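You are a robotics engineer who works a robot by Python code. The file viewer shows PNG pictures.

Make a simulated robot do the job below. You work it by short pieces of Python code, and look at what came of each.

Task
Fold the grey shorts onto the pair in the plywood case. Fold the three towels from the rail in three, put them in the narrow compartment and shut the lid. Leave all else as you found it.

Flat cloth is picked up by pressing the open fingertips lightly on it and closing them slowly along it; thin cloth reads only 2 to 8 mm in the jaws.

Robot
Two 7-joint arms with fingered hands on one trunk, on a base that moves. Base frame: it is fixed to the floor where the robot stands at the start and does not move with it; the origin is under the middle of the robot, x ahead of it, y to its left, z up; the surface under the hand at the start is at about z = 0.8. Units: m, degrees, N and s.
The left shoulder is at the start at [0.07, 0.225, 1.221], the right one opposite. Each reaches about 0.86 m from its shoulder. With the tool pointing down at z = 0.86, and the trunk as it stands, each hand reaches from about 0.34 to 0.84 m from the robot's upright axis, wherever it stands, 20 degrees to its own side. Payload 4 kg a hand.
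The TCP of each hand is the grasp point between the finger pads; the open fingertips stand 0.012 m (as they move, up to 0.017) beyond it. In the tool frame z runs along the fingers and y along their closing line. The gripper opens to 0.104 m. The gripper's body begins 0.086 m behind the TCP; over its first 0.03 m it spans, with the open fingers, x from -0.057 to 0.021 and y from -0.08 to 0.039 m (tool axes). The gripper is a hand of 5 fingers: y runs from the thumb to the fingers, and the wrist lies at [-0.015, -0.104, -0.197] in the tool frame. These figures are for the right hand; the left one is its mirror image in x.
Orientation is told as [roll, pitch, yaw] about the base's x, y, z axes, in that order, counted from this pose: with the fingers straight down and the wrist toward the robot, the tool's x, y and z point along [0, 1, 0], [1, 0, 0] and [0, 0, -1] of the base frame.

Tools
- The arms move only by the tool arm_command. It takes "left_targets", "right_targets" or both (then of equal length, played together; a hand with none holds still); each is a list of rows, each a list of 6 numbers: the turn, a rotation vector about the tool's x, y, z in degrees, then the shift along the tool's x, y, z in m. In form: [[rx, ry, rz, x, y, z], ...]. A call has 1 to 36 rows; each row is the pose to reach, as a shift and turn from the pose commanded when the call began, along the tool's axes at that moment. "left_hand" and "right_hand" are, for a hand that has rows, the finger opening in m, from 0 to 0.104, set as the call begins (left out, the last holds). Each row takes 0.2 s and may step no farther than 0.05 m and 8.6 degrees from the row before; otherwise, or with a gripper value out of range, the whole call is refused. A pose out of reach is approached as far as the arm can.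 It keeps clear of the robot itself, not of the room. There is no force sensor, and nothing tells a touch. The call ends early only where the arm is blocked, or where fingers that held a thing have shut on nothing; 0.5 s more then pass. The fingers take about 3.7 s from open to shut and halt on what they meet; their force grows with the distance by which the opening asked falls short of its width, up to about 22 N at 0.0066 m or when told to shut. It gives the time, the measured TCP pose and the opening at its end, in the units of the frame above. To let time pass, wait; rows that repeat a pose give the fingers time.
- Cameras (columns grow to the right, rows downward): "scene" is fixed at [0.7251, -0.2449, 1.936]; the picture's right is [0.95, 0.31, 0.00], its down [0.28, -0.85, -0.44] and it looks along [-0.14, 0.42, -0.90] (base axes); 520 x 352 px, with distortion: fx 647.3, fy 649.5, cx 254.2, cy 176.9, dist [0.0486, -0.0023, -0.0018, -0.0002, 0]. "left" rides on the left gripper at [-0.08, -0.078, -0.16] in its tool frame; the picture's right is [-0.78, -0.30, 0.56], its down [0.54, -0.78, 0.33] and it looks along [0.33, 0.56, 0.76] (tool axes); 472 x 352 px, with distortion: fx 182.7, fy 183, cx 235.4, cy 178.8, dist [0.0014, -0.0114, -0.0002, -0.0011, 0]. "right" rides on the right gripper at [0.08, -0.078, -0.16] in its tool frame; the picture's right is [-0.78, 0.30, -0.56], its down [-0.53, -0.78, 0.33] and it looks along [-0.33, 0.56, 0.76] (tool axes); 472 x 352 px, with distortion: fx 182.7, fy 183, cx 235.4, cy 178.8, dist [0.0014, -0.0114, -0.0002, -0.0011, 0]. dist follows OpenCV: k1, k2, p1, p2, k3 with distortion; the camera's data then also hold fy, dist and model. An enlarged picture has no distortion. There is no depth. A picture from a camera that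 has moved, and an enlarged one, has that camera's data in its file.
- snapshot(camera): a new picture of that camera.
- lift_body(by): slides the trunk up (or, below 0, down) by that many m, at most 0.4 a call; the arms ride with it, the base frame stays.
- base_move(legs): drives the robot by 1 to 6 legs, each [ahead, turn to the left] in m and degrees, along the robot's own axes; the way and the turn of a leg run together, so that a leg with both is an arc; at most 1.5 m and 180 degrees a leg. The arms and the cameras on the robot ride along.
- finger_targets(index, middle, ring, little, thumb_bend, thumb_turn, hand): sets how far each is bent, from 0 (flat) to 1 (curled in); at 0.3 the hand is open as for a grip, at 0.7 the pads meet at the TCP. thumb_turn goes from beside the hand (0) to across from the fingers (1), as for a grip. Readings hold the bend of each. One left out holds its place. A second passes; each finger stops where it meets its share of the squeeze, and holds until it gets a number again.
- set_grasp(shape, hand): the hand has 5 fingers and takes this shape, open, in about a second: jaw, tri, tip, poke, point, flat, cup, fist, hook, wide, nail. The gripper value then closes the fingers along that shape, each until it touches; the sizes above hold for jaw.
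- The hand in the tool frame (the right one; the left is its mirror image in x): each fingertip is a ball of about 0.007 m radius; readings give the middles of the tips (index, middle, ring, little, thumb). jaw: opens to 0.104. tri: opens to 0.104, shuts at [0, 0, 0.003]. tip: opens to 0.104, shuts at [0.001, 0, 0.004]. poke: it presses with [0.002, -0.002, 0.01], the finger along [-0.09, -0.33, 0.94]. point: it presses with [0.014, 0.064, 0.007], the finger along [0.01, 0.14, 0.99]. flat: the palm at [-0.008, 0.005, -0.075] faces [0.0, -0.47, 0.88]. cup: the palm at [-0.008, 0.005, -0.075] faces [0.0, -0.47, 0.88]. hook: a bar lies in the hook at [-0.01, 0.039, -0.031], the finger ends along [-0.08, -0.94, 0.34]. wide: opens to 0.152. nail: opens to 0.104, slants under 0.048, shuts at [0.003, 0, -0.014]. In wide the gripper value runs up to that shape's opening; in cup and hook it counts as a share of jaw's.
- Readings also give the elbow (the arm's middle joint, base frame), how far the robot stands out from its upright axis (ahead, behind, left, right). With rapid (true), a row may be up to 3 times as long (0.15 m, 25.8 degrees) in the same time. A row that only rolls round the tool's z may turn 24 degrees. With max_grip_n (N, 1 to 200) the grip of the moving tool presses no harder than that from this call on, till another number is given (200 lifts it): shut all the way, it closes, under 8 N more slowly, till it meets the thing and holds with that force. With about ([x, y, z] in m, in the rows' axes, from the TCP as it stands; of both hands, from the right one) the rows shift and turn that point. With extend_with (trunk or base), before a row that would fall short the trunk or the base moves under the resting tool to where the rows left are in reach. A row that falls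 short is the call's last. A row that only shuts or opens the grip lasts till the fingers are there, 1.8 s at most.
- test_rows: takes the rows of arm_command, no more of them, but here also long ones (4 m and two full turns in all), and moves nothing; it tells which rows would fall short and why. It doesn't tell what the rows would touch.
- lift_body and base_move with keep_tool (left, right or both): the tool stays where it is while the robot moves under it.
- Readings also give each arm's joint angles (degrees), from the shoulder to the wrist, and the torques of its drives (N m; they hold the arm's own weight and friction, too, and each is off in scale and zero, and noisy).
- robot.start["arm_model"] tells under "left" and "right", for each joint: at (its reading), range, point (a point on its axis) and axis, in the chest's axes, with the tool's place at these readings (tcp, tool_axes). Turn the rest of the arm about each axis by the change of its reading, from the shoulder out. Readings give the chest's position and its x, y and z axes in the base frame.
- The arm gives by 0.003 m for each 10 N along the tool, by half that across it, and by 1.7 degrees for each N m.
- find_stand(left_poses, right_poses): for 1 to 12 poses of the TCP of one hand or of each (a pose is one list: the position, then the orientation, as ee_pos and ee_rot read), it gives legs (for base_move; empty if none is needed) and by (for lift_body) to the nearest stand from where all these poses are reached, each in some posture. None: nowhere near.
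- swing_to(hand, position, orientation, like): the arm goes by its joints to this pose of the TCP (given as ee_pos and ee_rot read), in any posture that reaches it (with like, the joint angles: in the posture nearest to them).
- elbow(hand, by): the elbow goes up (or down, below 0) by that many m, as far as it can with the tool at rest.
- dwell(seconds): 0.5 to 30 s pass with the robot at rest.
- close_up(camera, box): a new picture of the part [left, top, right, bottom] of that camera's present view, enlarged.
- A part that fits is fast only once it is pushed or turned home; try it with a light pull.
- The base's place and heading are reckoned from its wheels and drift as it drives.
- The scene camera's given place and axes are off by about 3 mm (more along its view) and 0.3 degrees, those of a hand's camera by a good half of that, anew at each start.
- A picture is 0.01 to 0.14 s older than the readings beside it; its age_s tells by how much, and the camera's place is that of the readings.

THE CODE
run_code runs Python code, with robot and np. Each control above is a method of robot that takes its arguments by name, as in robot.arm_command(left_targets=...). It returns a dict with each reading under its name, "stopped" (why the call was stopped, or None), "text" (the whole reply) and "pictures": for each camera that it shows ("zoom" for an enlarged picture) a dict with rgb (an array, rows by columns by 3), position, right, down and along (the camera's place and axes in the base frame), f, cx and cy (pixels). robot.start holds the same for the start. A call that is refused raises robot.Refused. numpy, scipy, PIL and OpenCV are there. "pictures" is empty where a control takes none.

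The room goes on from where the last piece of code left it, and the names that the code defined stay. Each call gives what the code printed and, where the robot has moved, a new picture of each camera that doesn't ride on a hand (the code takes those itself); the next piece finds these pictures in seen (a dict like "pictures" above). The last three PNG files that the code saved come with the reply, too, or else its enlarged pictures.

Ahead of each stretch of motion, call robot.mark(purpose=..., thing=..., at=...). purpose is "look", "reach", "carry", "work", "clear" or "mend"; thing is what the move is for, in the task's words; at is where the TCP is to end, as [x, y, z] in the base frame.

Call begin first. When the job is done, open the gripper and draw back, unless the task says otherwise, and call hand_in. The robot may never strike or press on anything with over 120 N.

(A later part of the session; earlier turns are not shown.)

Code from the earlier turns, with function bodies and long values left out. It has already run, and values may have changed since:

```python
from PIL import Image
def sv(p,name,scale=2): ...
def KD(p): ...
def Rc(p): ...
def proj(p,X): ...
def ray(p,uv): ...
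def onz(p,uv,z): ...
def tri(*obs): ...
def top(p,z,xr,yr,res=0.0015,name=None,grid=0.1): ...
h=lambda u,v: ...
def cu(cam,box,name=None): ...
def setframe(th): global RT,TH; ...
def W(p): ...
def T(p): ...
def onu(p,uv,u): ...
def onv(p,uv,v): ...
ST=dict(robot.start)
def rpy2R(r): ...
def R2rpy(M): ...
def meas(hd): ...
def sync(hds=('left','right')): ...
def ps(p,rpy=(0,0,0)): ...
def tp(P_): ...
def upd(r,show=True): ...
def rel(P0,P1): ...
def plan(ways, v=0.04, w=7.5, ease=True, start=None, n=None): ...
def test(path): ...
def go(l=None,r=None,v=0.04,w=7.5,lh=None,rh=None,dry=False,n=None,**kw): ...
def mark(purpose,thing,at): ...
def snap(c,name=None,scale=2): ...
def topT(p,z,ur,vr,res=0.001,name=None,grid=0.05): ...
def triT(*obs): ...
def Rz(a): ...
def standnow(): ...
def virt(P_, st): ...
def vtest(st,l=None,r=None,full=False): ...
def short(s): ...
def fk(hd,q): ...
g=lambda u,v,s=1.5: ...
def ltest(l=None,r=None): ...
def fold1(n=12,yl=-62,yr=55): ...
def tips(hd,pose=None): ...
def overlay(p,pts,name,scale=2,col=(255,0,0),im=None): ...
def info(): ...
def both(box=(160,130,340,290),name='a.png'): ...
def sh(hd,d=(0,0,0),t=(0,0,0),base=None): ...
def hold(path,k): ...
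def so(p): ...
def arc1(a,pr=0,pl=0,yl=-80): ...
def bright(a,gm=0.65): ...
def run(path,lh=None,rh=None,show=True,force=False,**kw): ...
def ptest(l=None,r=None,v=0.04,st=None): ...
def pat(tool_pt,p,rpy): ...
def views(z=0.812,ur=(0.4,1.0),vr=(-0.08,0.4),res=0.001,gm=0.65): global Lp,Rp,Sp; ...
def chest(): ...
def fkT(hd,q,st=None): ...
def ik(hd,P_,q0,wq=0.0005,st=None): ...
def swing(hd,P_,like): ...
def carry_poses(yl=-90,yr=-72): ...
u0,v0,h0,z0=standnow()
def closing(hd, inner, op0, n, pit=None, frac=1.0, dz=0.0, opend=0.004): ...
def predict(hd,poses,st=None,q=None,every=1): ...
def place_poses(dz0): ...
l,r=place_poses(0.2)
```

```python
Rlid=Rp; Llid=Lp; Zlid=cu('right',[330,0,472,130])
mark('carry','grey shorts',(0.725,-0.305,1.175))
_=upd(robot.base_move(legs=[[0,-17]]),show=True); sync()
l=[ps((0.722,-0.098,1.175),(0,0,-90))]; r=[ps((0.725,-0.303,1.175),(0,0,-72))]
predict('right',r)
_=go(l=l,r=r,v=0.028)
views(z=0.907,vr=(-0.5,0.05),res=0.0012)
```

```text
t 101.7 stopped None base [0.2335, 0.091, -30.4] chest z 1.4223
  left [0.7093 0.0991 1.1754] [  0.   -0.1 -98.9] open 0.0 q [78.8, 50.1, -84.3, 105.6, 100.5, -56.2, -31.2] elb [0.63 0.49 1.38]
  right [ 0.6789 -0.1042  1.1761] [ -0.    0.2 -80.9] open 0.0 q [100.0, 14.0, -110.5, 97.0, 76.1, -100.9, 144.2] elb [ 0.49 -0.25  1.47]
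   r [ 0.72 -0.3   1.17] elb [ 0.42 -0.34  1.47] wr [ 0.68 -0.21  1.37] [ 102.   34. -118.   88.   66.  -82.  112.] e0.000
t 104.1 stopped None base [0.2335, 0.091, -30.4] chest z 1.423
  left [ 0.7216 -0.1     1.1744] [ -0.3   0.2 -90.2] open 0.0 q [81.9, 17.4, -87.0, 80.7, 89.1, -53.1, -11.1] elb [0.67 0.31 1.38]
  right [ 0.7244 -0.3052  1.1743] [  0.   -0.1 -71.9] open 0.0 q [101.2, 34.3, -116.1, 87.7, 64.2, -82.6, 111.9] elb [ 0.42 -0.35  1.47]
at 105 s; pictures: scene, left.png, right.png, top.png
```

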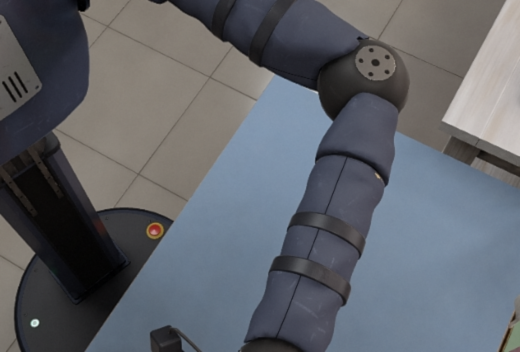

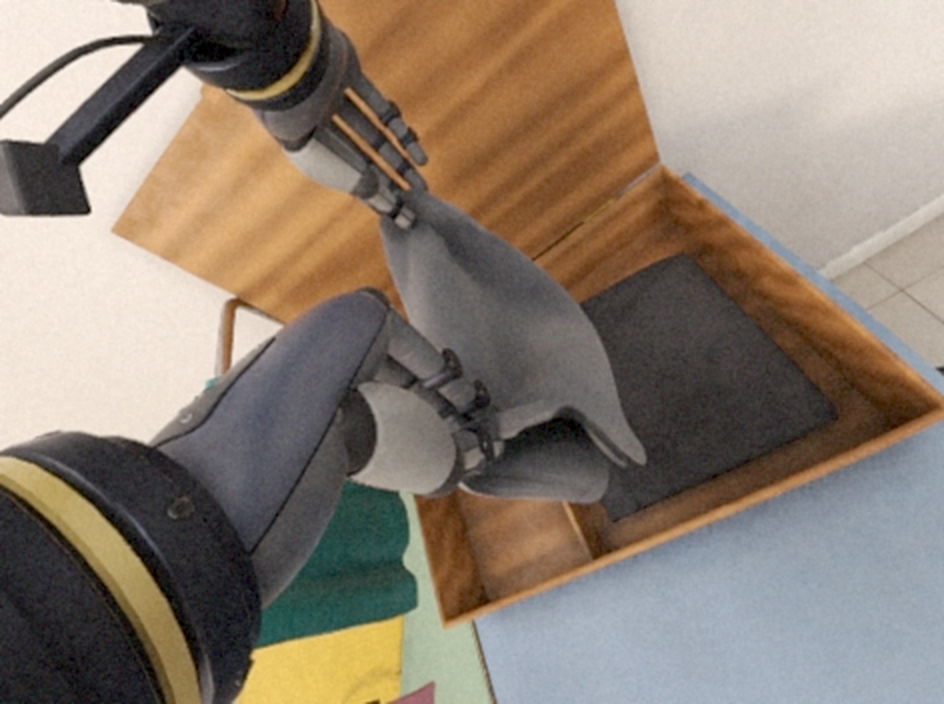

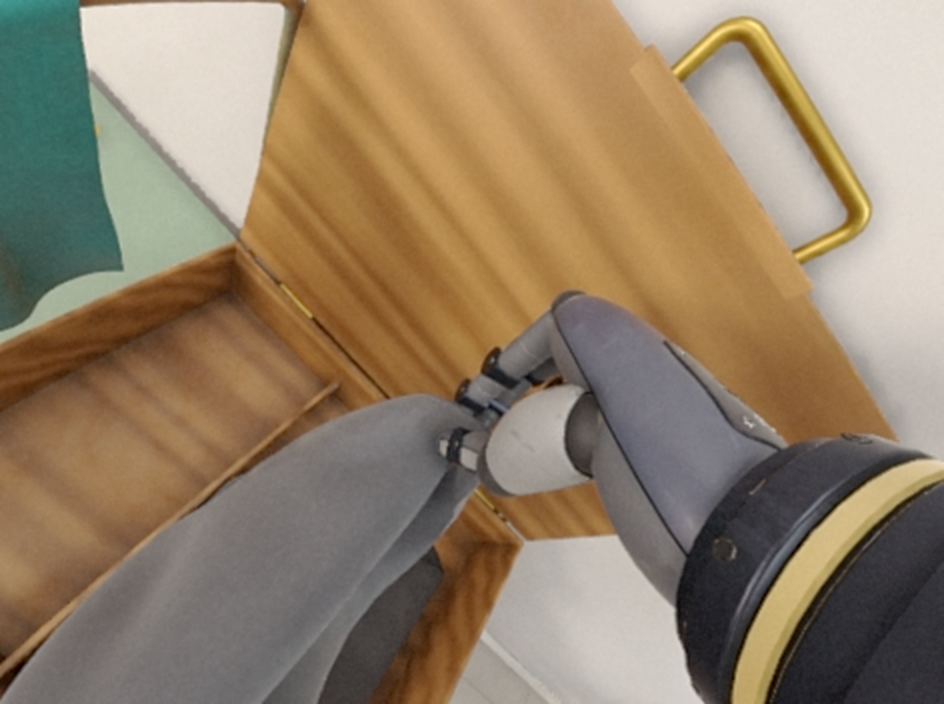

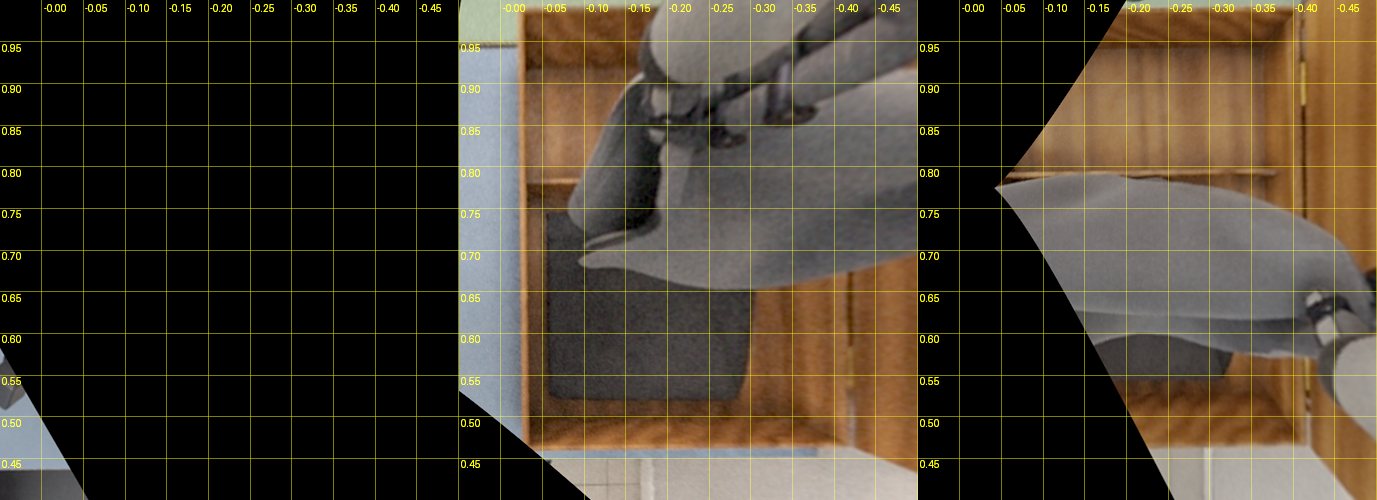

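```python
print('case top L',T(onz(Lp,[h(445,627),h(662,165),h(941,412)],0.907)).round(3).tolist())
print('case top R',T(onz(Rp,[h(237,241),h(523,541)],0.907)).round(3).tolist())
print('divider',triT((Lp,h(566,503)),(Llid,h(0,0)))[0] if 0 else '', T(onz(Rp,[h(339,383),h(0,672)],0.885)).round(3).tolist(),T(onz(Lp,[h(566,503),h(596,556)],0.885)).round(3).tolist())
for z in (0.815,0.825): print('pair',z,T(onz(Lp,[h(836,418),h(612,521),h(683,253)],z)).round(3).tolist(),T(onz(Rp,[h(444,572)],z)).round(3).tolist())
print('pair corner',triT((Lp,h(683,253)),(Rp,h(444,572))))
print('ends',T(onz(Lp,[h(645,462),h(605,490)],0.94)).round(3).tolist())
print('handle',triT((Rp,h(748,30)),(Rlid,h(797,92))),triT((Rp,h(860,213)),(Rlid,h(845,175))))
Rh=Rp; Lh=Lp
```

```text
case top L [[0.987, -0.022, 0.907], [0.466, -0.415, 0.907], [0.469, -0.03, 0.907]]
case top R [[0.992, -0.408, 0.907], [0.468, -0.417, 0.907]]
divider  [[0.793, -0.389, 0.885], [0.791, -0.049, 0.885]] [[0.789, -0.094, 0.885], [0.783, -0.033, 0.885]]
pair 0.815 [[0.503, -0.067, 0.815], [0.766, -0.064, 0.815], [0.497, -0.338, 0.815]] [[0.497, -0.34, 0.815]]
pair 0.825 [[0.506, -0.066, 0.825], [0.764, -0.063, 0.825], [0.5, -0.332, 0.825]] [[0.502, -0.337, 0.825]]
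pair corner (array([ 0.496 , -0.34  ,  0.8124]), [array([ 0. , -0.1]), array([-0.1, -0. ])])
ends [[0.681, -0.088, 0.94], [0.729, -0.081, 0.94]]
handle (array([ 0.7788, -0.33  ,  1.3328]), [array([-0.2,  1.6]), array([ 0.1, -0.4])]) (array([ 0.6722, -0.4778,  1.3306]), [array([-0.5,  0.3]), array([ 0.2, -0.1])])
at 105 s; pictures: none, as the robot has not moved
```

```python
def two(u,z,pl=0,rr=0,v=-0.099): return ps((u,v,z),(0,pl,-90)),ps((u+0.003,v-0.205,z),(rr,0,-72))
mark('carry','grey shorts',(0.53,-0.304,0.865))
A=[two(0.74,1.11),two(0.765,1.072),two(0.745,1.045),two(0.69,1.0,3)]
predict('right',[a[1] for a in A])
_=go(l=[a[0] for a in A],r=[a[1] for a in A],v=0.022)
views(z=0.825,vr=(-0.5,0.05),res=0.0012)
```

```text
r [ 0.74 -0.3   1.11] elb [ 0.44 -0.33  1.43] wr [ 0.7  -0.21  1.31] [  94.   30. -118.   79.   61.  -77.  113.] e0.000
   r [ 0.77 -0.3   1.07] elb [ 0.46 -0.31  1.41] wr [ 0.72 -0.21  1.27] [  89.   24. -118.   69.   61.  -73.  111.] e0.000
   r [ 0.75 -0.3   1.05] elb [ 0.45 -0.31  1.4 ] wr [ 0.7  -0.21  1.24] [  87.   26. -119.   72.   58.  -71.  116.] e0.000
   r [ 0.69 -0.3   1.  ] elb [ 0.43 -0.34  1.38] wr [ 0.65 -0.21  1.2 ] [  83.   31. -122.   82.   51.  -71.  125.] e0.000
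t 107.6 stopped None base [0.2335, 0.091, -30.4] chest z 1.4263
  left [ 0.689  -0.1007  1.    ] [ -0.2   2.7 -90.2] open 0.0 q [67.0, 12.0, -95.8, 71.8, 78.7, -39.7, -12.5] elb [0.65 0.28 1.3 ]
  right [ 0.692  -0.3048  1.0002] [  0.   -0.1 -71.9] open 0.0 q [83.3, 31.3, -122.5, 81.9, 50.9, -70.4, 125.0] elb [ 0.43 -0.34  1.38]
at 108 s; pictures: scene, left.png, right.png, top.png
```

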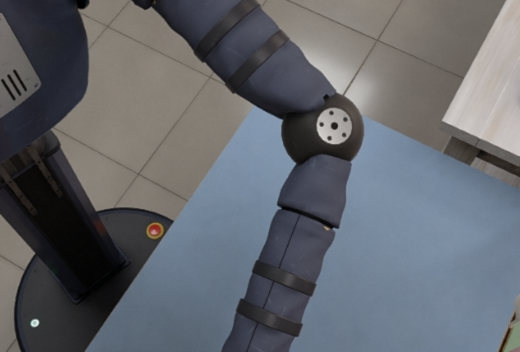

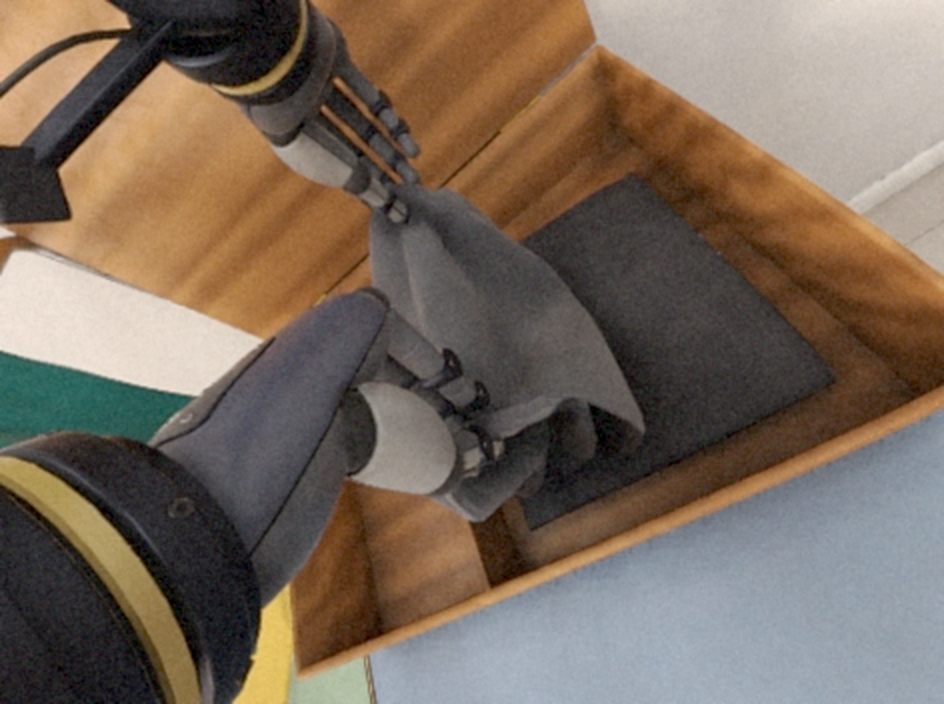

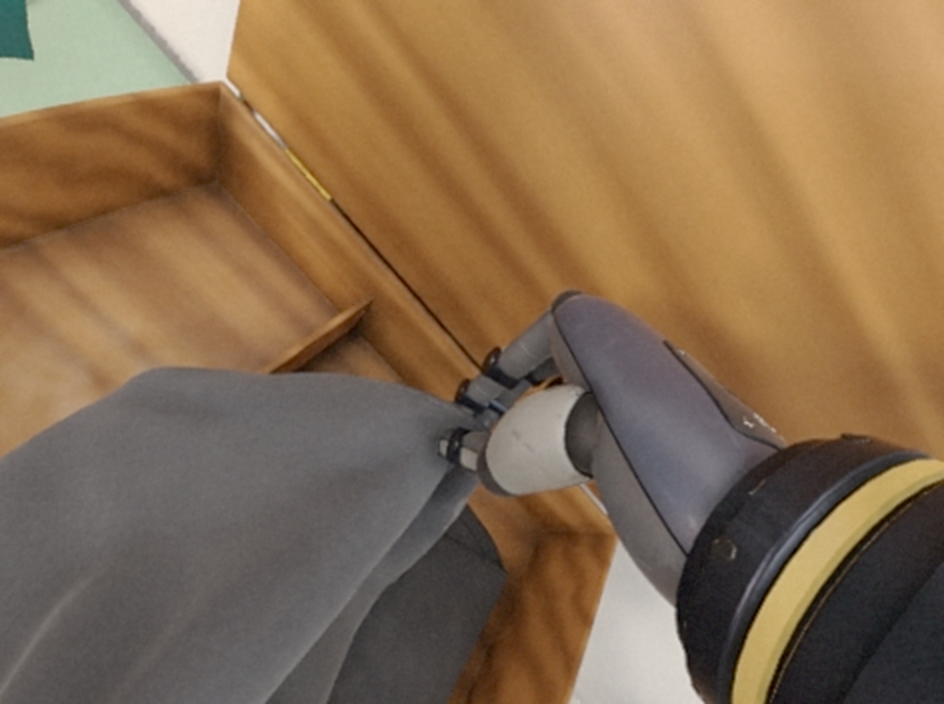

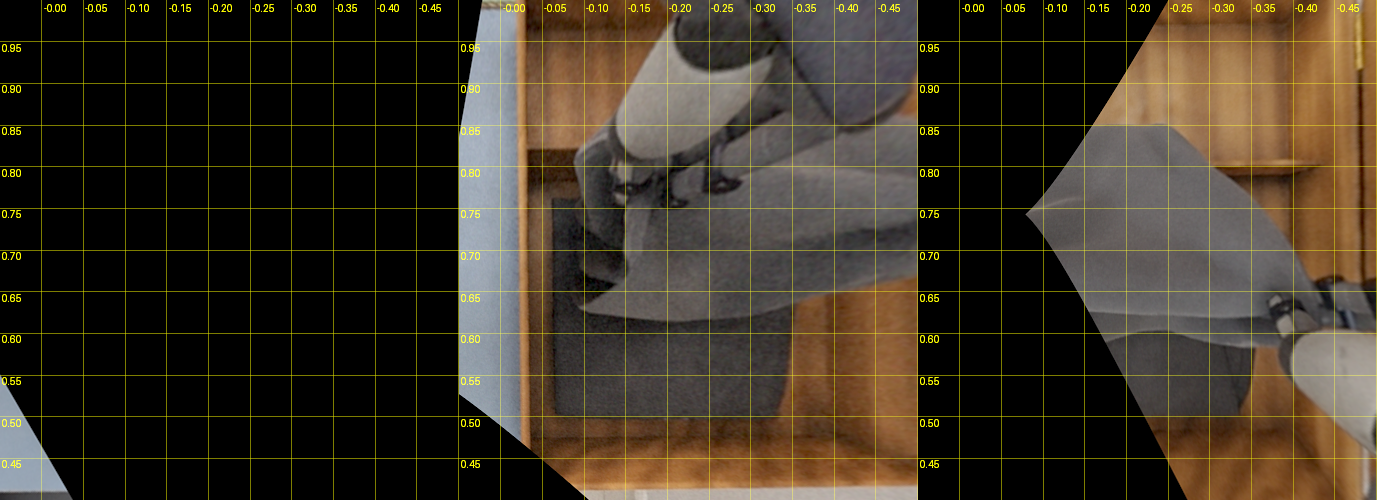

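```python
za=cu('left',[210,170,340,280]); bright(za['rgb'],0.5).resize((944,702),Image.LANCZOS).save('a.png')
```

```text
at 108 s; pictures: a.png
```

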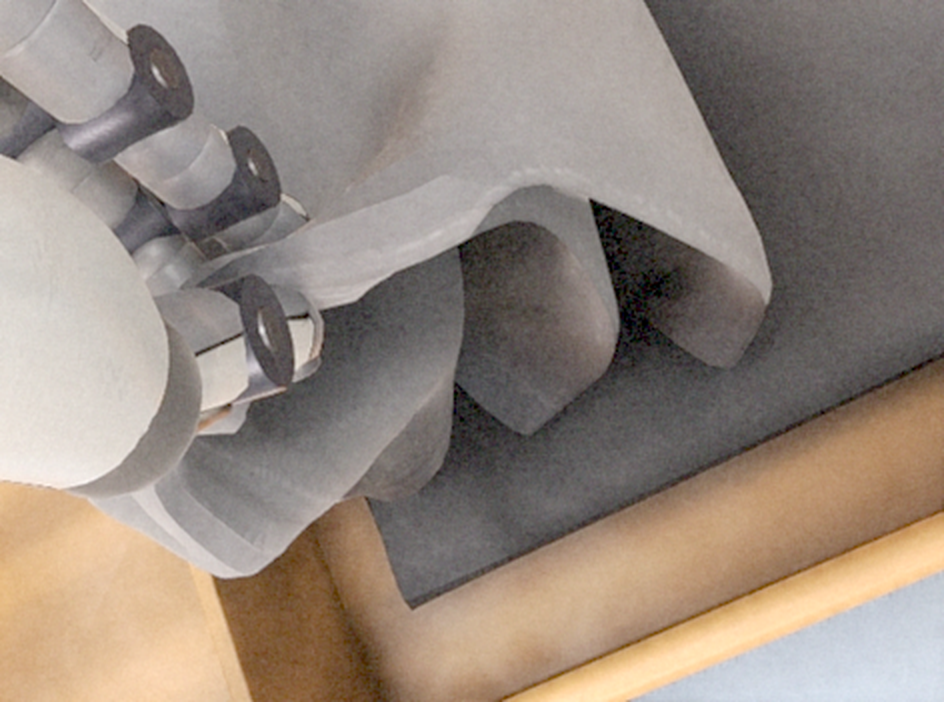

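```python
def two(u,z,pl=0,rr=0,v=-0.097,rl=0): return ps((u,v,z),(rl,pl,-90)),ps((u+0.003,v-0.207,z),(rr,0,-72))
mark('mend','grey shorts',(0.853,-0.304,1.145))
A=[two(0.745,1.085),two(0.80,1.14,rl=6),two(0.85,1.145,rl=12,rr=8)]
predict('right',[a[1] for a in A])
_=go(l=[a[0] for a in A],r=[a[1] for a in A],v=0.025)
views(z=0.9,vr=(-0.5,0.05),res=0.0012)
```

```text
r [ 0.75 -0.3   1.08] elb [ 0.45 -0.32  1.42] wr [ 0.7  -0.21  1.28] [  90.   28. -118.   76.   60.  -75.  114.] e0.000
   r [ 0.8  -0.3   1.14] elb [ 0.47 -0.29  1.43] wr [ 0.76 -0.21  1.34] [  93.   21. -114.   61.   65.  -76.  103.] e0.000
   r [ 0.85 -0.3   1.15] elb [ 0.49 -0.27  1.42] wr [ 0.78 -0.22  1.34] [  90.   17. -112.   51.   65.  -68.  102.] e0.000
t 110.7 stopped None base [0.2335, 0.091, -30.4] chest z 1.422
  left [ 0.8498 -0.0983  1.1444] [ 11.7   0.2 -90.3] open 0.0 q [79.8, 10.9, -85.7, 55.5, 90.5, -49.0, -35.6] elb [0.66 0.27 1.36]
  right [ 0.8532 -0.3049  1.1444] [  7.8  -0.1 -71.9] open 0.0 q [91.4, 16.7, -113.3, 51.1, 66.1, -67.9, 101.9] elb [ 0.48 -0.27  1.42]
at 111 s; pictures: scene, left.png, right.png, top.png
```

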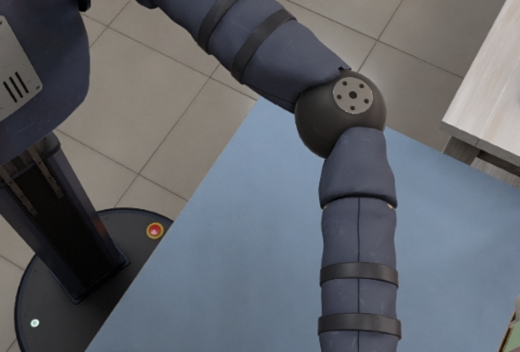

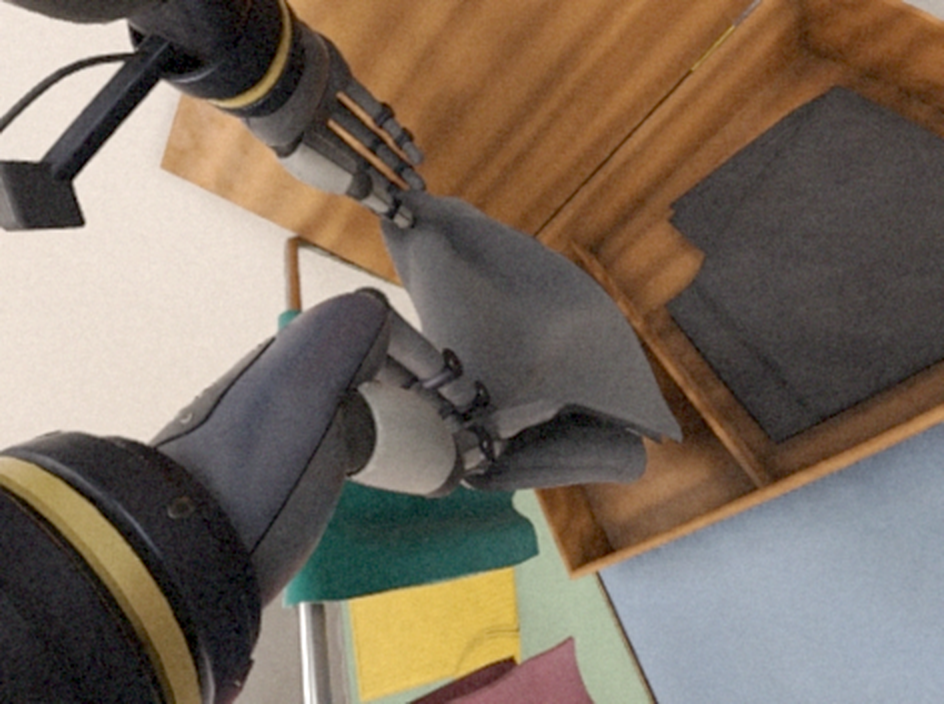

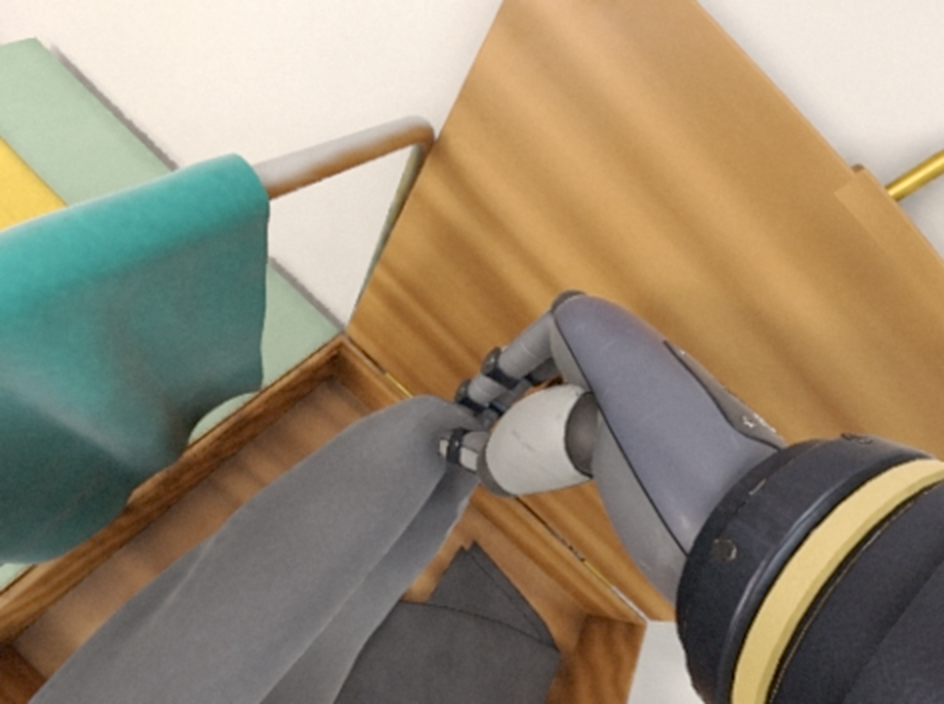

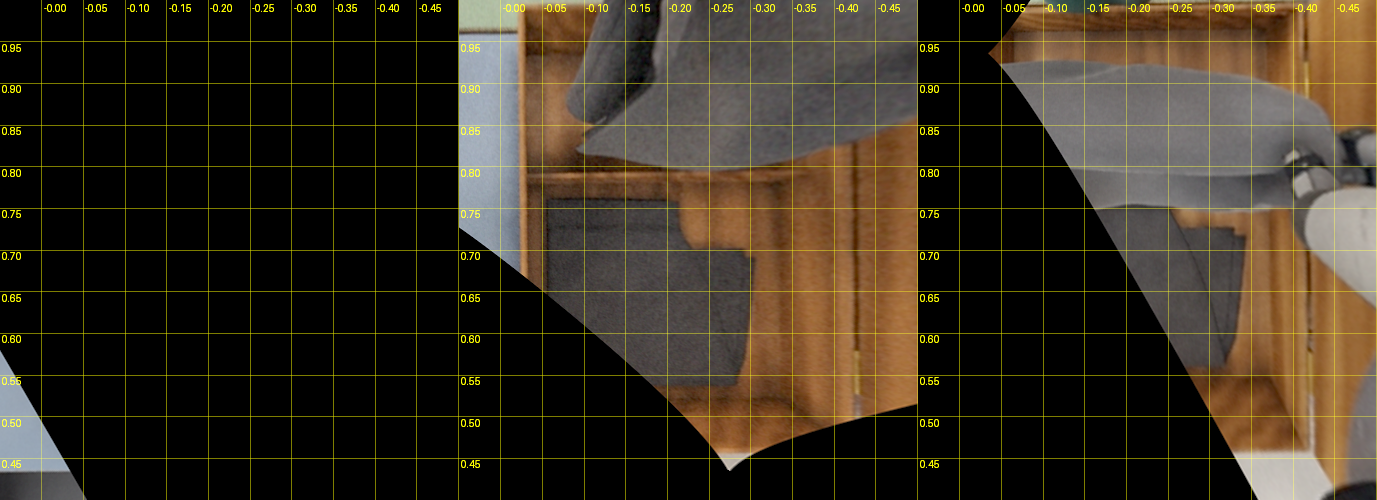

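```python
mark('carry','grey shorts',(0.533,-0.304,0.865))
A=[two(0.843,1.10,rl=12,rr=8),two(0.79,1.065,rl=14,rr=10),two(0.69,1.02,3,rl=18,rr=14),two(0.60,0.95,6,rl=18,rr=14)]
predict('right',[a[1] for a in A])
_=go(l=[a[0] for a in A],r=[a[1] for a in A],v=0.025)
views(z=0.83,vr=(-0.5,0.05),res=0.0012)
```

```text
r [ 0.85 -0.3   1.1 ] elb [ 0.49 -0.27  1.4 ] wr [ 0.77 -0.22  1.29] [  88.   16. -115.   51.   64.  -65.  105.] e0.000
   r [ 0.79 -0.3   1.06] elb [ 0.45 -0.31  1.4 ] wr [ 0.71 -0.22  1.26] [  87.   26. -117.   69.   55.  -64.  119.] e0.000
   r [ 0.69 -0.3   1.02] elb [ 0.39 -0.37  1.38] wr [ 0.6  -0.22  1.21] [  84.   40. -120.   93.   38.  -66.  137.] e0.001
   r [ 0.6  -0.3   0.95] elb [ 0.35 -0.38  1.35] wr [ 0.51 -0.22  1.14] [  75.   47. -125.  101.   23.  -66.  149.] e0.000
t 115.0 stopped None base [0.2335, 0.091, -30.4] chest z 1.4219
  left [ 0.599  -0.0981  0.9495] [ 17.8   5.9 -90. ] open 0.0 q [58.3, 9.0, -102.1, 88.8, 28.3, -50.4, 23.4] elb [0.62 0.28 1.25]
  right [ 0.6025 -0.3047  0.9491] [ 14.1   0.  -72. ] open 0.0 q [70.2, 48.5, -118.3, 101.1, 21.6, -67.6, 145.8] elb [ 0.33 -0.39  1.34]
at 115 s; pictures: scene, left.png, right.png, top.png
```

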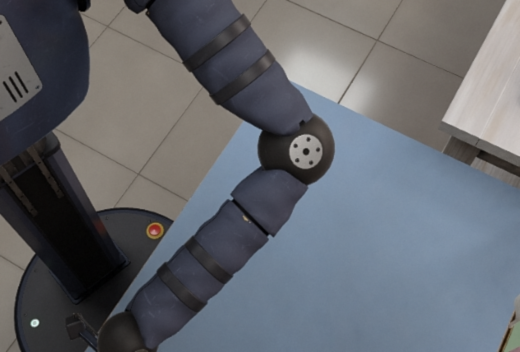

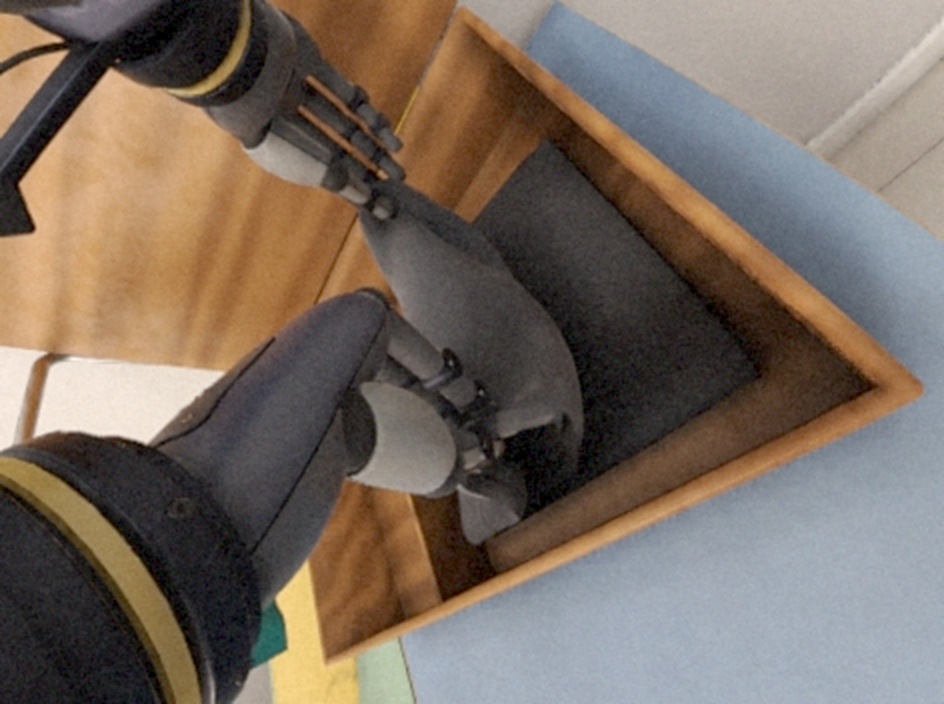

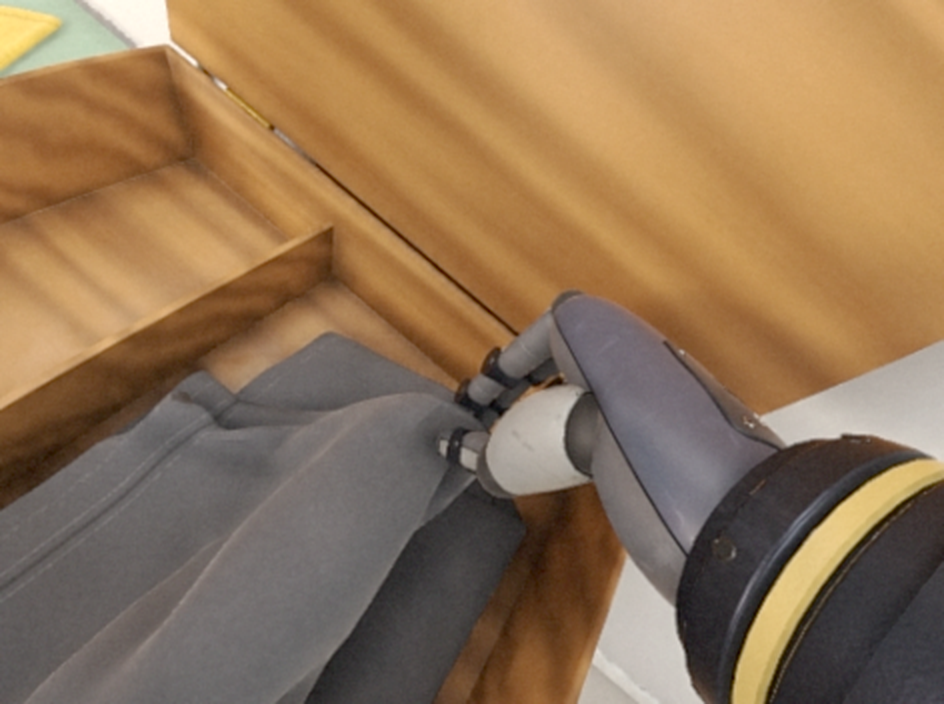

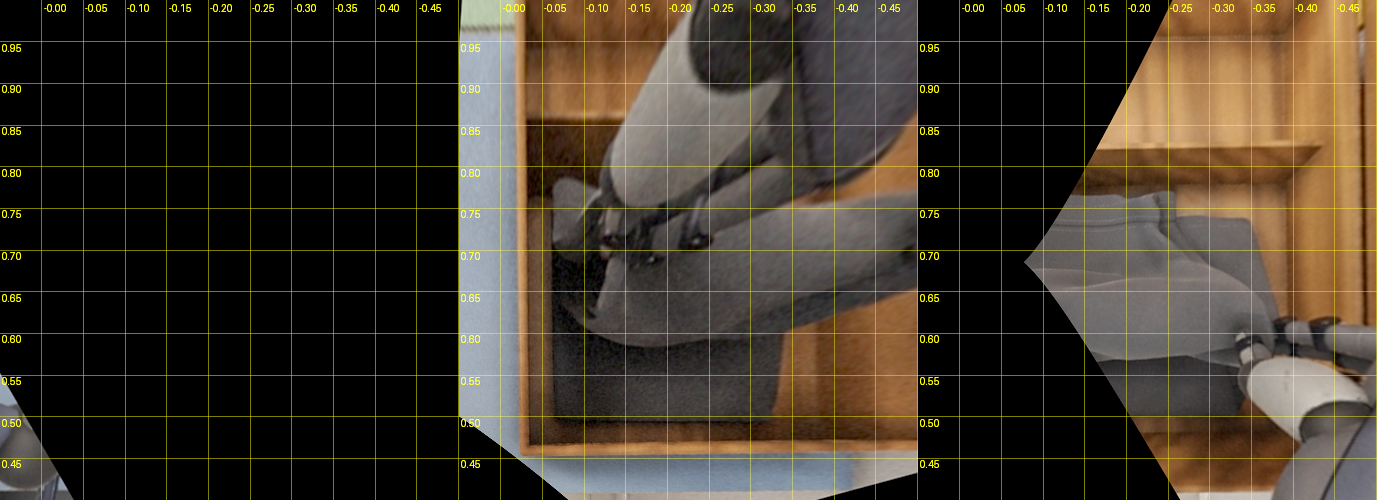

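```python
A=[two(0.556,0.905,10,rl=14,rr=6),two(0.533,0.866,13,rl=10,rr=-3)]
_=go(l=[a[0] for a in A],r=[a[1] for a in A],v=0.018); info()
views(z=0.83,vr=(-0.5,0.05),res=0.0012,gm=0.55)
```

```text
t 117.3 stopped None base [0.2335, 0.091, -30.4] chest z 1.4213
  left [ 0.532  -0.0984  0.8661] [ 10.1  13.  -89.9] open 0.0 q [50.2, 0.2, -105.6, 75.3, 33.1, -49.0, 22.3] elb [0.58 0.24 1.21]
  right [ 0.5357 -0.3045  0.8658] [ -2.8  -0.1 -71.9] open 0.0 q [60.6, 42.0, -118.5, 91.3, 27.1, -72.5, 137.8] elb [ 0.35 -0.36  1.29]
left tips z [0.8601 0.8642 0.87   0.8854 0.865 ] bend [0.7, 0.71, 0.72, 0.72, 0.69, 1.0] tq [10.83, -3.58, 4.98, 3.73, -0.15, -0.04, 0.0] dz [-0.0013 -0.0011  0.0001]
right tips z [0.8603 0.8607 0.8661 0.8797 0.8621] bend [0.69, 0.7, 0.72, 0.72, 0.69, 1.0] tq [11.45, 3.91, 3.12, 1.16, -0.39, -1.41, -0.01] dz [-0.0004 -0.0005 -0.0002]
at 117 s; pictures: scene, left.png, right.png, top.png
```

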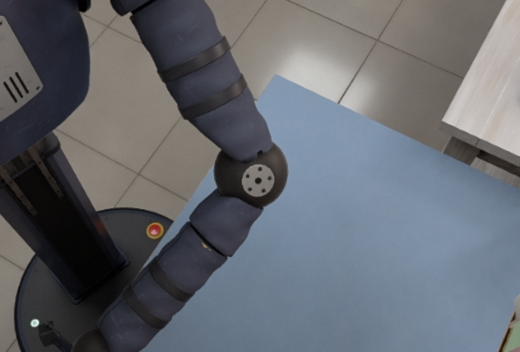

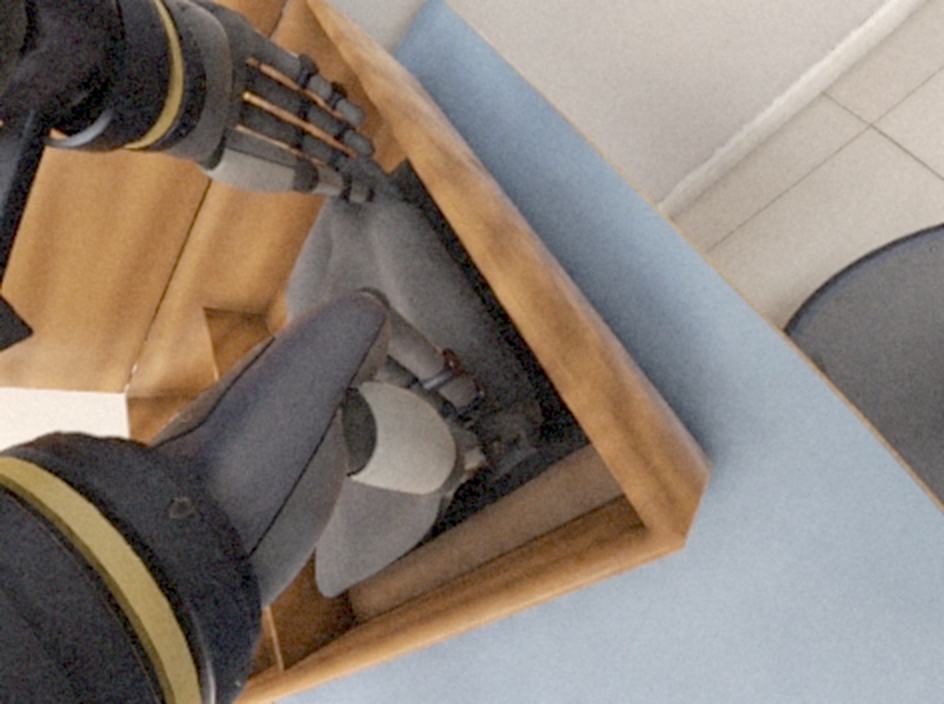

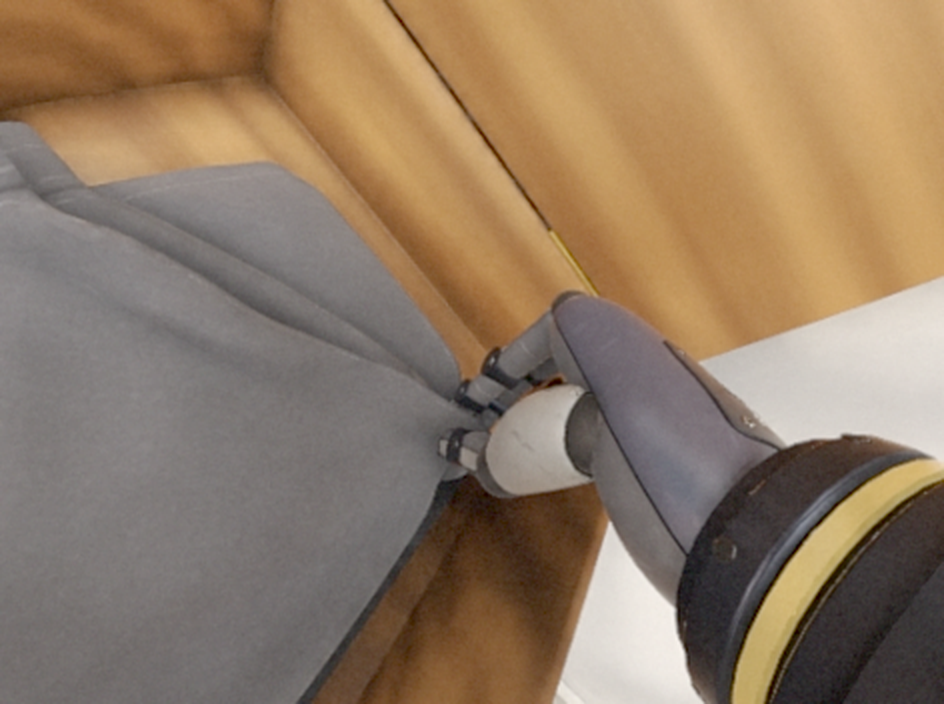

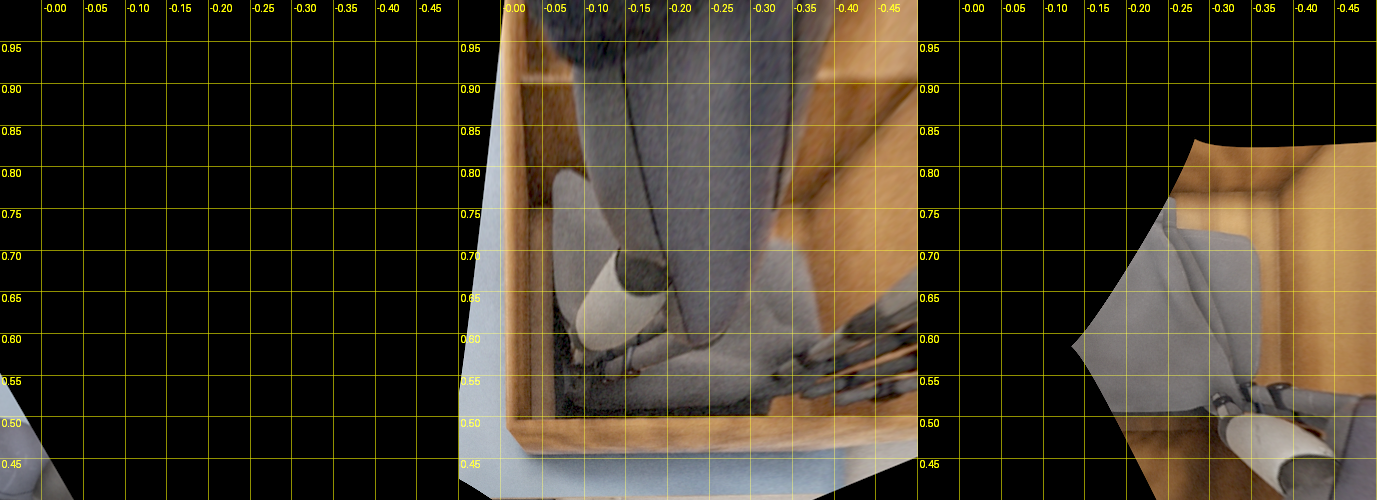

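```python
A=two(0.531,0.855,14,rl=10,rr=-5)
_=go(l=[A[0]],r=[A[1]],v=0.01,show=False)
mark('clear','grey shorts',(0.56,-0.3,1.0))
_=run(hold(plan({'left':[sh('left',d=(0,0,0.002))],'right':[sh('right',d=(0,0,0.002))]},n=1,ease=False),4),lh=0.036,rh=0.036,show=False)
_=go(l=[sh('left',d=(0.002,0.002,0.05)),ps((0.56,-0.04,1.02),(5,8,-75))],r=[sh('right',d=(0.002,-0.002,0.05)),ps((0.57,-0.26,1.04),(0,0,-50))],v=[0.02,0.035])
views(z=0.835,vr=(-0.5,0.05),res=0.0012,gm=0.6)
```

```text
t 121.6 stopped None base [0.2335, 0.091, -30.4] chest z 1.4218
  left [ 0.5598 -0.0407  1.0204] [  5.2   7.9 -74.9] open 0.0377 q [59.8, 18.4, -94.7, 109.2, 35.9, -66.4, 39.6] elb [0.63 0.33 1.26]
  right [ 0.5691 -0.2612  1.0402] [  0.1  -0.3 -50.2] open 0.0371 q [81.7, 54.1, -117.9, 120.4, 29.5, -77.7, 117.9] elb [ 0.32 -0.4   1.38]
at 122 s; pictures: scene, left.png, right.png, top.png
```

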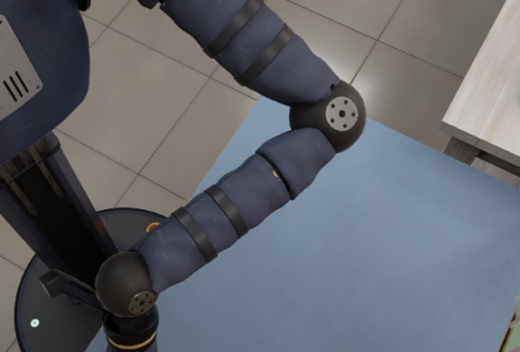

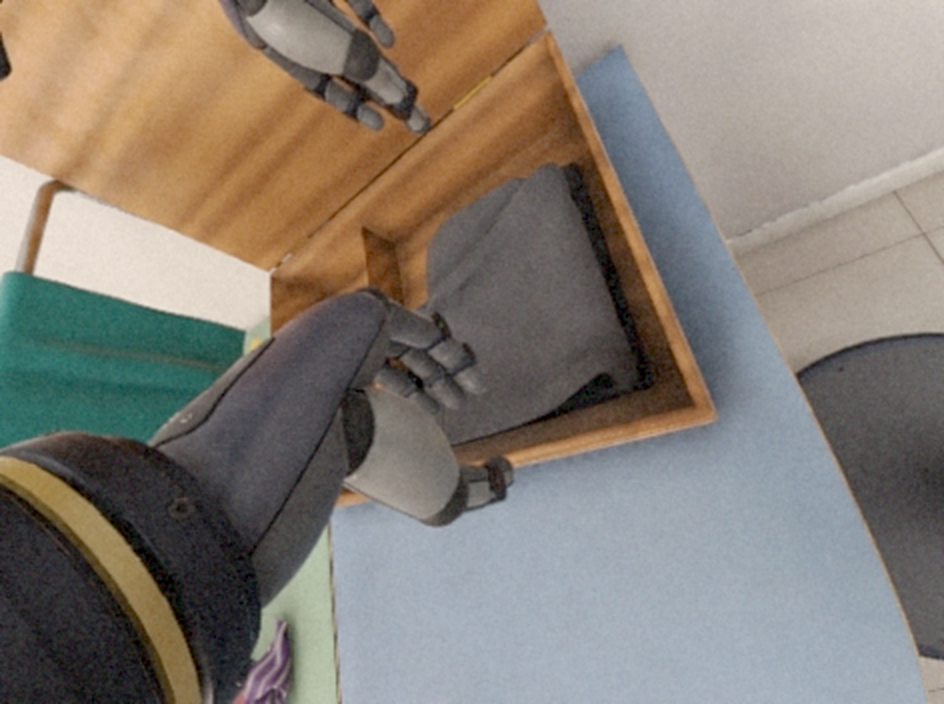

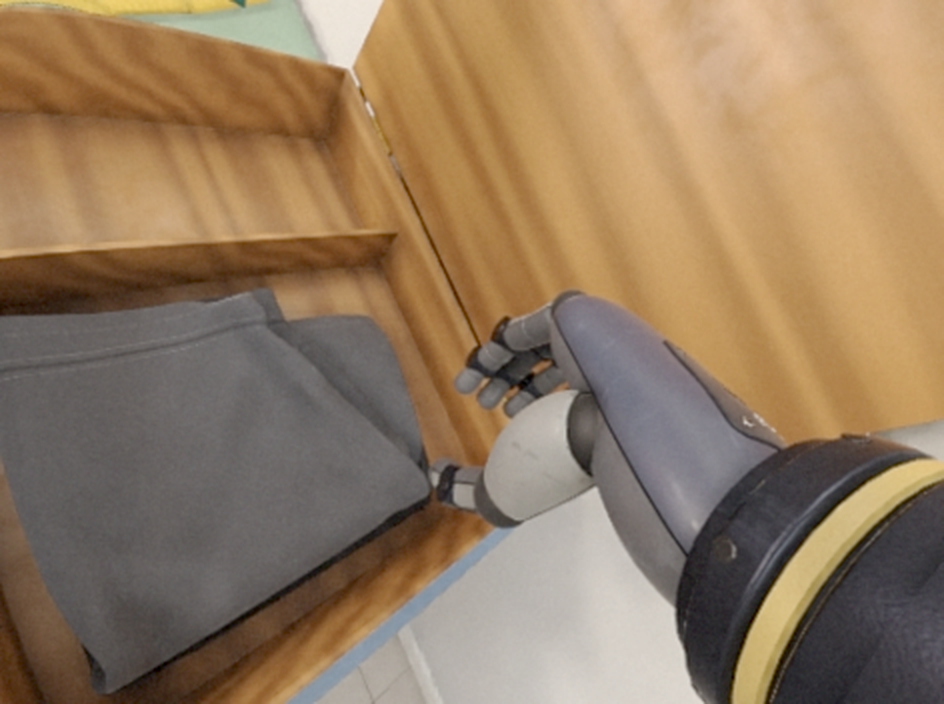

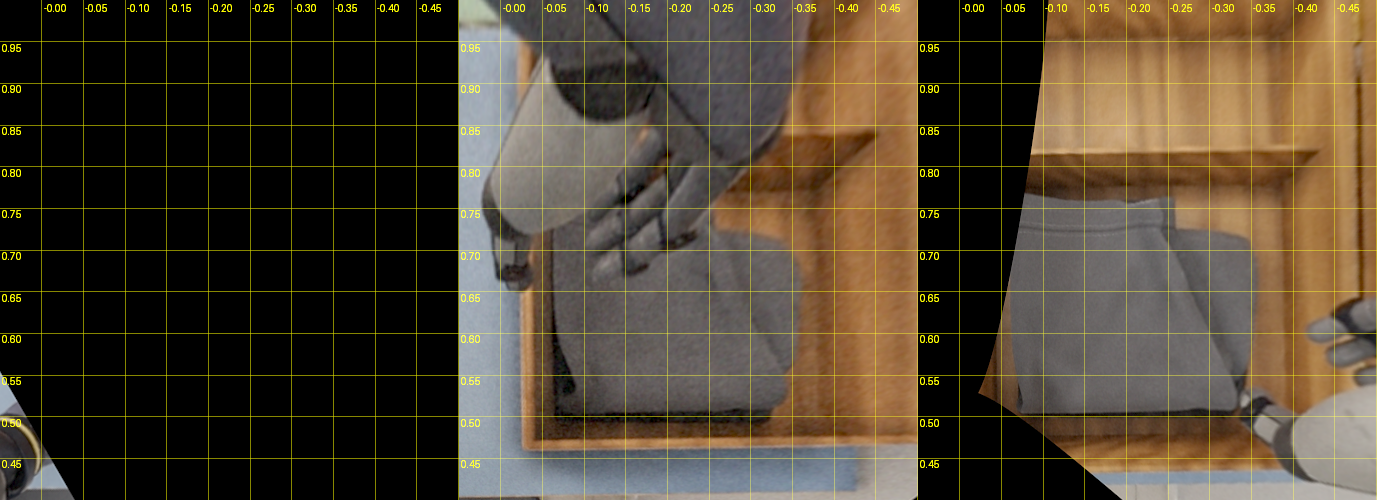

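```python
print('shorts near-left corner',triT((Lp,h(632,385)),(Rp,h(105,693))),'near-right',triT((Lp,h(553,165)),(Rp,h(428,490))))
# green towel, from the pictures taken over the case (same stand)
print('green top right',onu(Rh,[h(80,5)],1.0).round(3))
for u in (0.98,1.0,1.02):
    print(u,'green',onu(Rlid,[h(277,230),h(274,183),h(425,193),h(523,40),h(335,15),h(310,35)],u).round(3).tolist())
    print(u,'pink ',onu(Rlid,[h(212,250),h(240,12)],u).round(3).tolist())
print('green BR',triT((Rh,h(122,268)),(Rlid,h(425,193))))
u0,v0,h0,z0=standnow(); print(standnow())
def ahead(d,dh=0,z=None):
    u,v,hh,zz=standnow(); return (u+d*np.cos(np.radians(hh)),v+d*np.sin(np.radians(hh)),hh+dh,z or zz)
oLg=(-50,0,42); oRg=(50,0,-42)
l=[ps((0.70,0.0,1.1),(-20,0,-10)),ps((0.90,-0.02,1.11),oLg),ps((0.99,-0.085,1.095),oLg),ps((0.90,-0.085,1.25),oLg),ps((0.85,-0.085,1.40),oLg)]
r=[ps((0.70,-0.28,1.1),(20,0,-45)),ps((0.90,-0.33,1.11),oRg),ps((0.99,-0.30,1.095),oRg),ps((0.90,-0.30,1.25),oRg),ps((0.85,-0.30,1.40),oRg)]
for d in (0.04,0.06,0.08):
  for z in (1.42,1.3):
    print(d,z,short(vtest(ahead(d,0,z),l,r)))
for hd,x in (('left',l),('right',r)):
    pa=plan({hd:x})[hd]; predict(hd,pa,st=ahead(0.07),every=5)
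```

```text
shorts near-left corner (array([ 0.5095, -0.0714,  0.8411]), [array([ 0.9, -1.5]), array([-2.6, -0.6])]) near-right (array([ 0.5149, -0.3234,  0.847 ]), [array([ 0. , -0.2]), array([-0.1, -0.1])])
green top right [[ 1.    -0.308  1.161]]
0.98 green [[0.98, -0.047, 0.96], [0.98, -0.031, 1.038], [0.98, -0.282, 0.959], [0.98, -0.271, 1.191], [0.98, -0.048, 1.186], [0.98, -0.034, 1.172]]
0.98 pink  [[0.98, 0.02, 0.955], [0.98, 0.011, 1.181]]
1.0 green [[1.0, -0.065, 0.925], [1.0, -0.048, 1.009], [1.0, -0.322, 0.923], [1.0, -0.31, 1.178], [1.0, -0.067, 1.172], [1.0, -0.051, 1.157]]
1.0 pink  [[1.0, 0.008, 0.919], [1.0, -0.002, 1.167]]
1.02 green [[1.02, -0.083, 0.889], [1.02, -0.065, 0.981], [1.02, -0.363, 0.887], [1.02, -0.349, 1.164], [1.02, -0.085, 1.158], [1.02, -0.068, 1.141]]
1.02 pink  [[1.02, -0.003, 0.883], [1.02, -0.015, 1.152]]
green BR (array([ 0.9846, -0.2901,  0.9517]), [array([0.3, 0.3]), array([-0. , -0.2])])
(np.float64(0.2090168341834226), np.float64(0.13825777745913476), np.float64(-18.208610246551324), 1.4218)
0.04 1.42 r: rows 3, 5  joint 3 at its end (1 is at the shoulder 0.007
0.04 1.3 OK
0.06 1.42 OK
0.06 1.3 OK
0.08 1.42 OK
0.08 1.3 OK
   l [ 0.56 -0.04  1.03] elb [0.69 0.31 1.24] wr [0.54 0.04 1.24] [ 55.  20. -96. 121.  27. -75.  50.] e0.000
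   l [ 0.62 -0.01  1.08] elb [0.67 0.38 1.23] wr [0.57 0.09 1.27] [ 49.  30. -84. 129.  20. -81.  74.] e0.000
   l [ 0.7 -0.   1.1] elb [0.66 0.4  1.22] wr [0.61 0.1  1.28] [ 44.  33. -72. 127.  15. -86.  97.] e0.000
   l [ 0.81 -0.01  1.11] elb [0.64 0.38 1.19] wr [0.66 0.08 1.25] [ 38.  28. -65. 114.  -3. -84. 120.] e0.000
   l [ 0.96 -0.06  1.1 ] elb [0.66 0.28 1.2 ] wr [ 0.77 -0.01  1.22] [ 46.  11. -59.  78. -12. -73. 136.] e0.000
   l [ 0.92 -0.09  1.2 ] elb [0.67 0.25 1.22] wr [ 0.74 -0.04  1.32] [ 51.   8. -57.  89.  -8. -89. 129.] e0.000
   l [ 0.85 -0.09  1.38] elb [0.69 0.19 1.28] wr [ 0.67 -0.04  1.5 ] [  63.   -2.  -46.  102.   -7. -115.  115.] e0.001
   l [ 0.85 -0.09  1.4 ] elb [0.66 0.15 1.27] wr [ 0.66 -0.04  1.52] [  59.  -10.  -38.  101.  -19. -115.  103.] e0.001
   r [ 0.59 -0.26  1.05] elb [ 0.35 -0.44  1.38] wr [ 0.5  -0.2   1.25] [  80.   60. -120.  132.   24.  -81.  122.] e0.000
   r [ 0.76 -0.3   1.1 ] elb [ 0.36 -0.44  1.4 ] wr [ 0.61 -0.3   1.27] [  84.   59. -110.  107.   31.  -41.  117.] e0.000
   r [ 0.95 -0.32  1.1 ] elb [ 0.49 -0.36  1.38] wr [ 0.76 -0.37  1.22] [  83.   31. -121.   55.   45.    1.  124.] e0.001
   r [ 0.93 -0.3   1.2 ] elb [ 0.47 -0.39  1.45] wr [ 0.74 -0.35  1.31] [  99.   38. -127.   75.   43.   -8.  131.] e0.000
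   r [ 0.85 -0.3   1.38] elb [ 0.37 -0.39  1.58] wr [ 0.67 -0.35  1.5 ] [ 134.   46. -142.   94.   92.  -16.   94.] e0.001
   r [ 0.85 -0.3   1.4 ] elb [ 0.36 -0.4   1.58] wr [ 0.66 -0.35  1.52] [ 136.   47. -140.   94.   96.  -19.   89.] e0.000
at 122 s; pictures: scene
```

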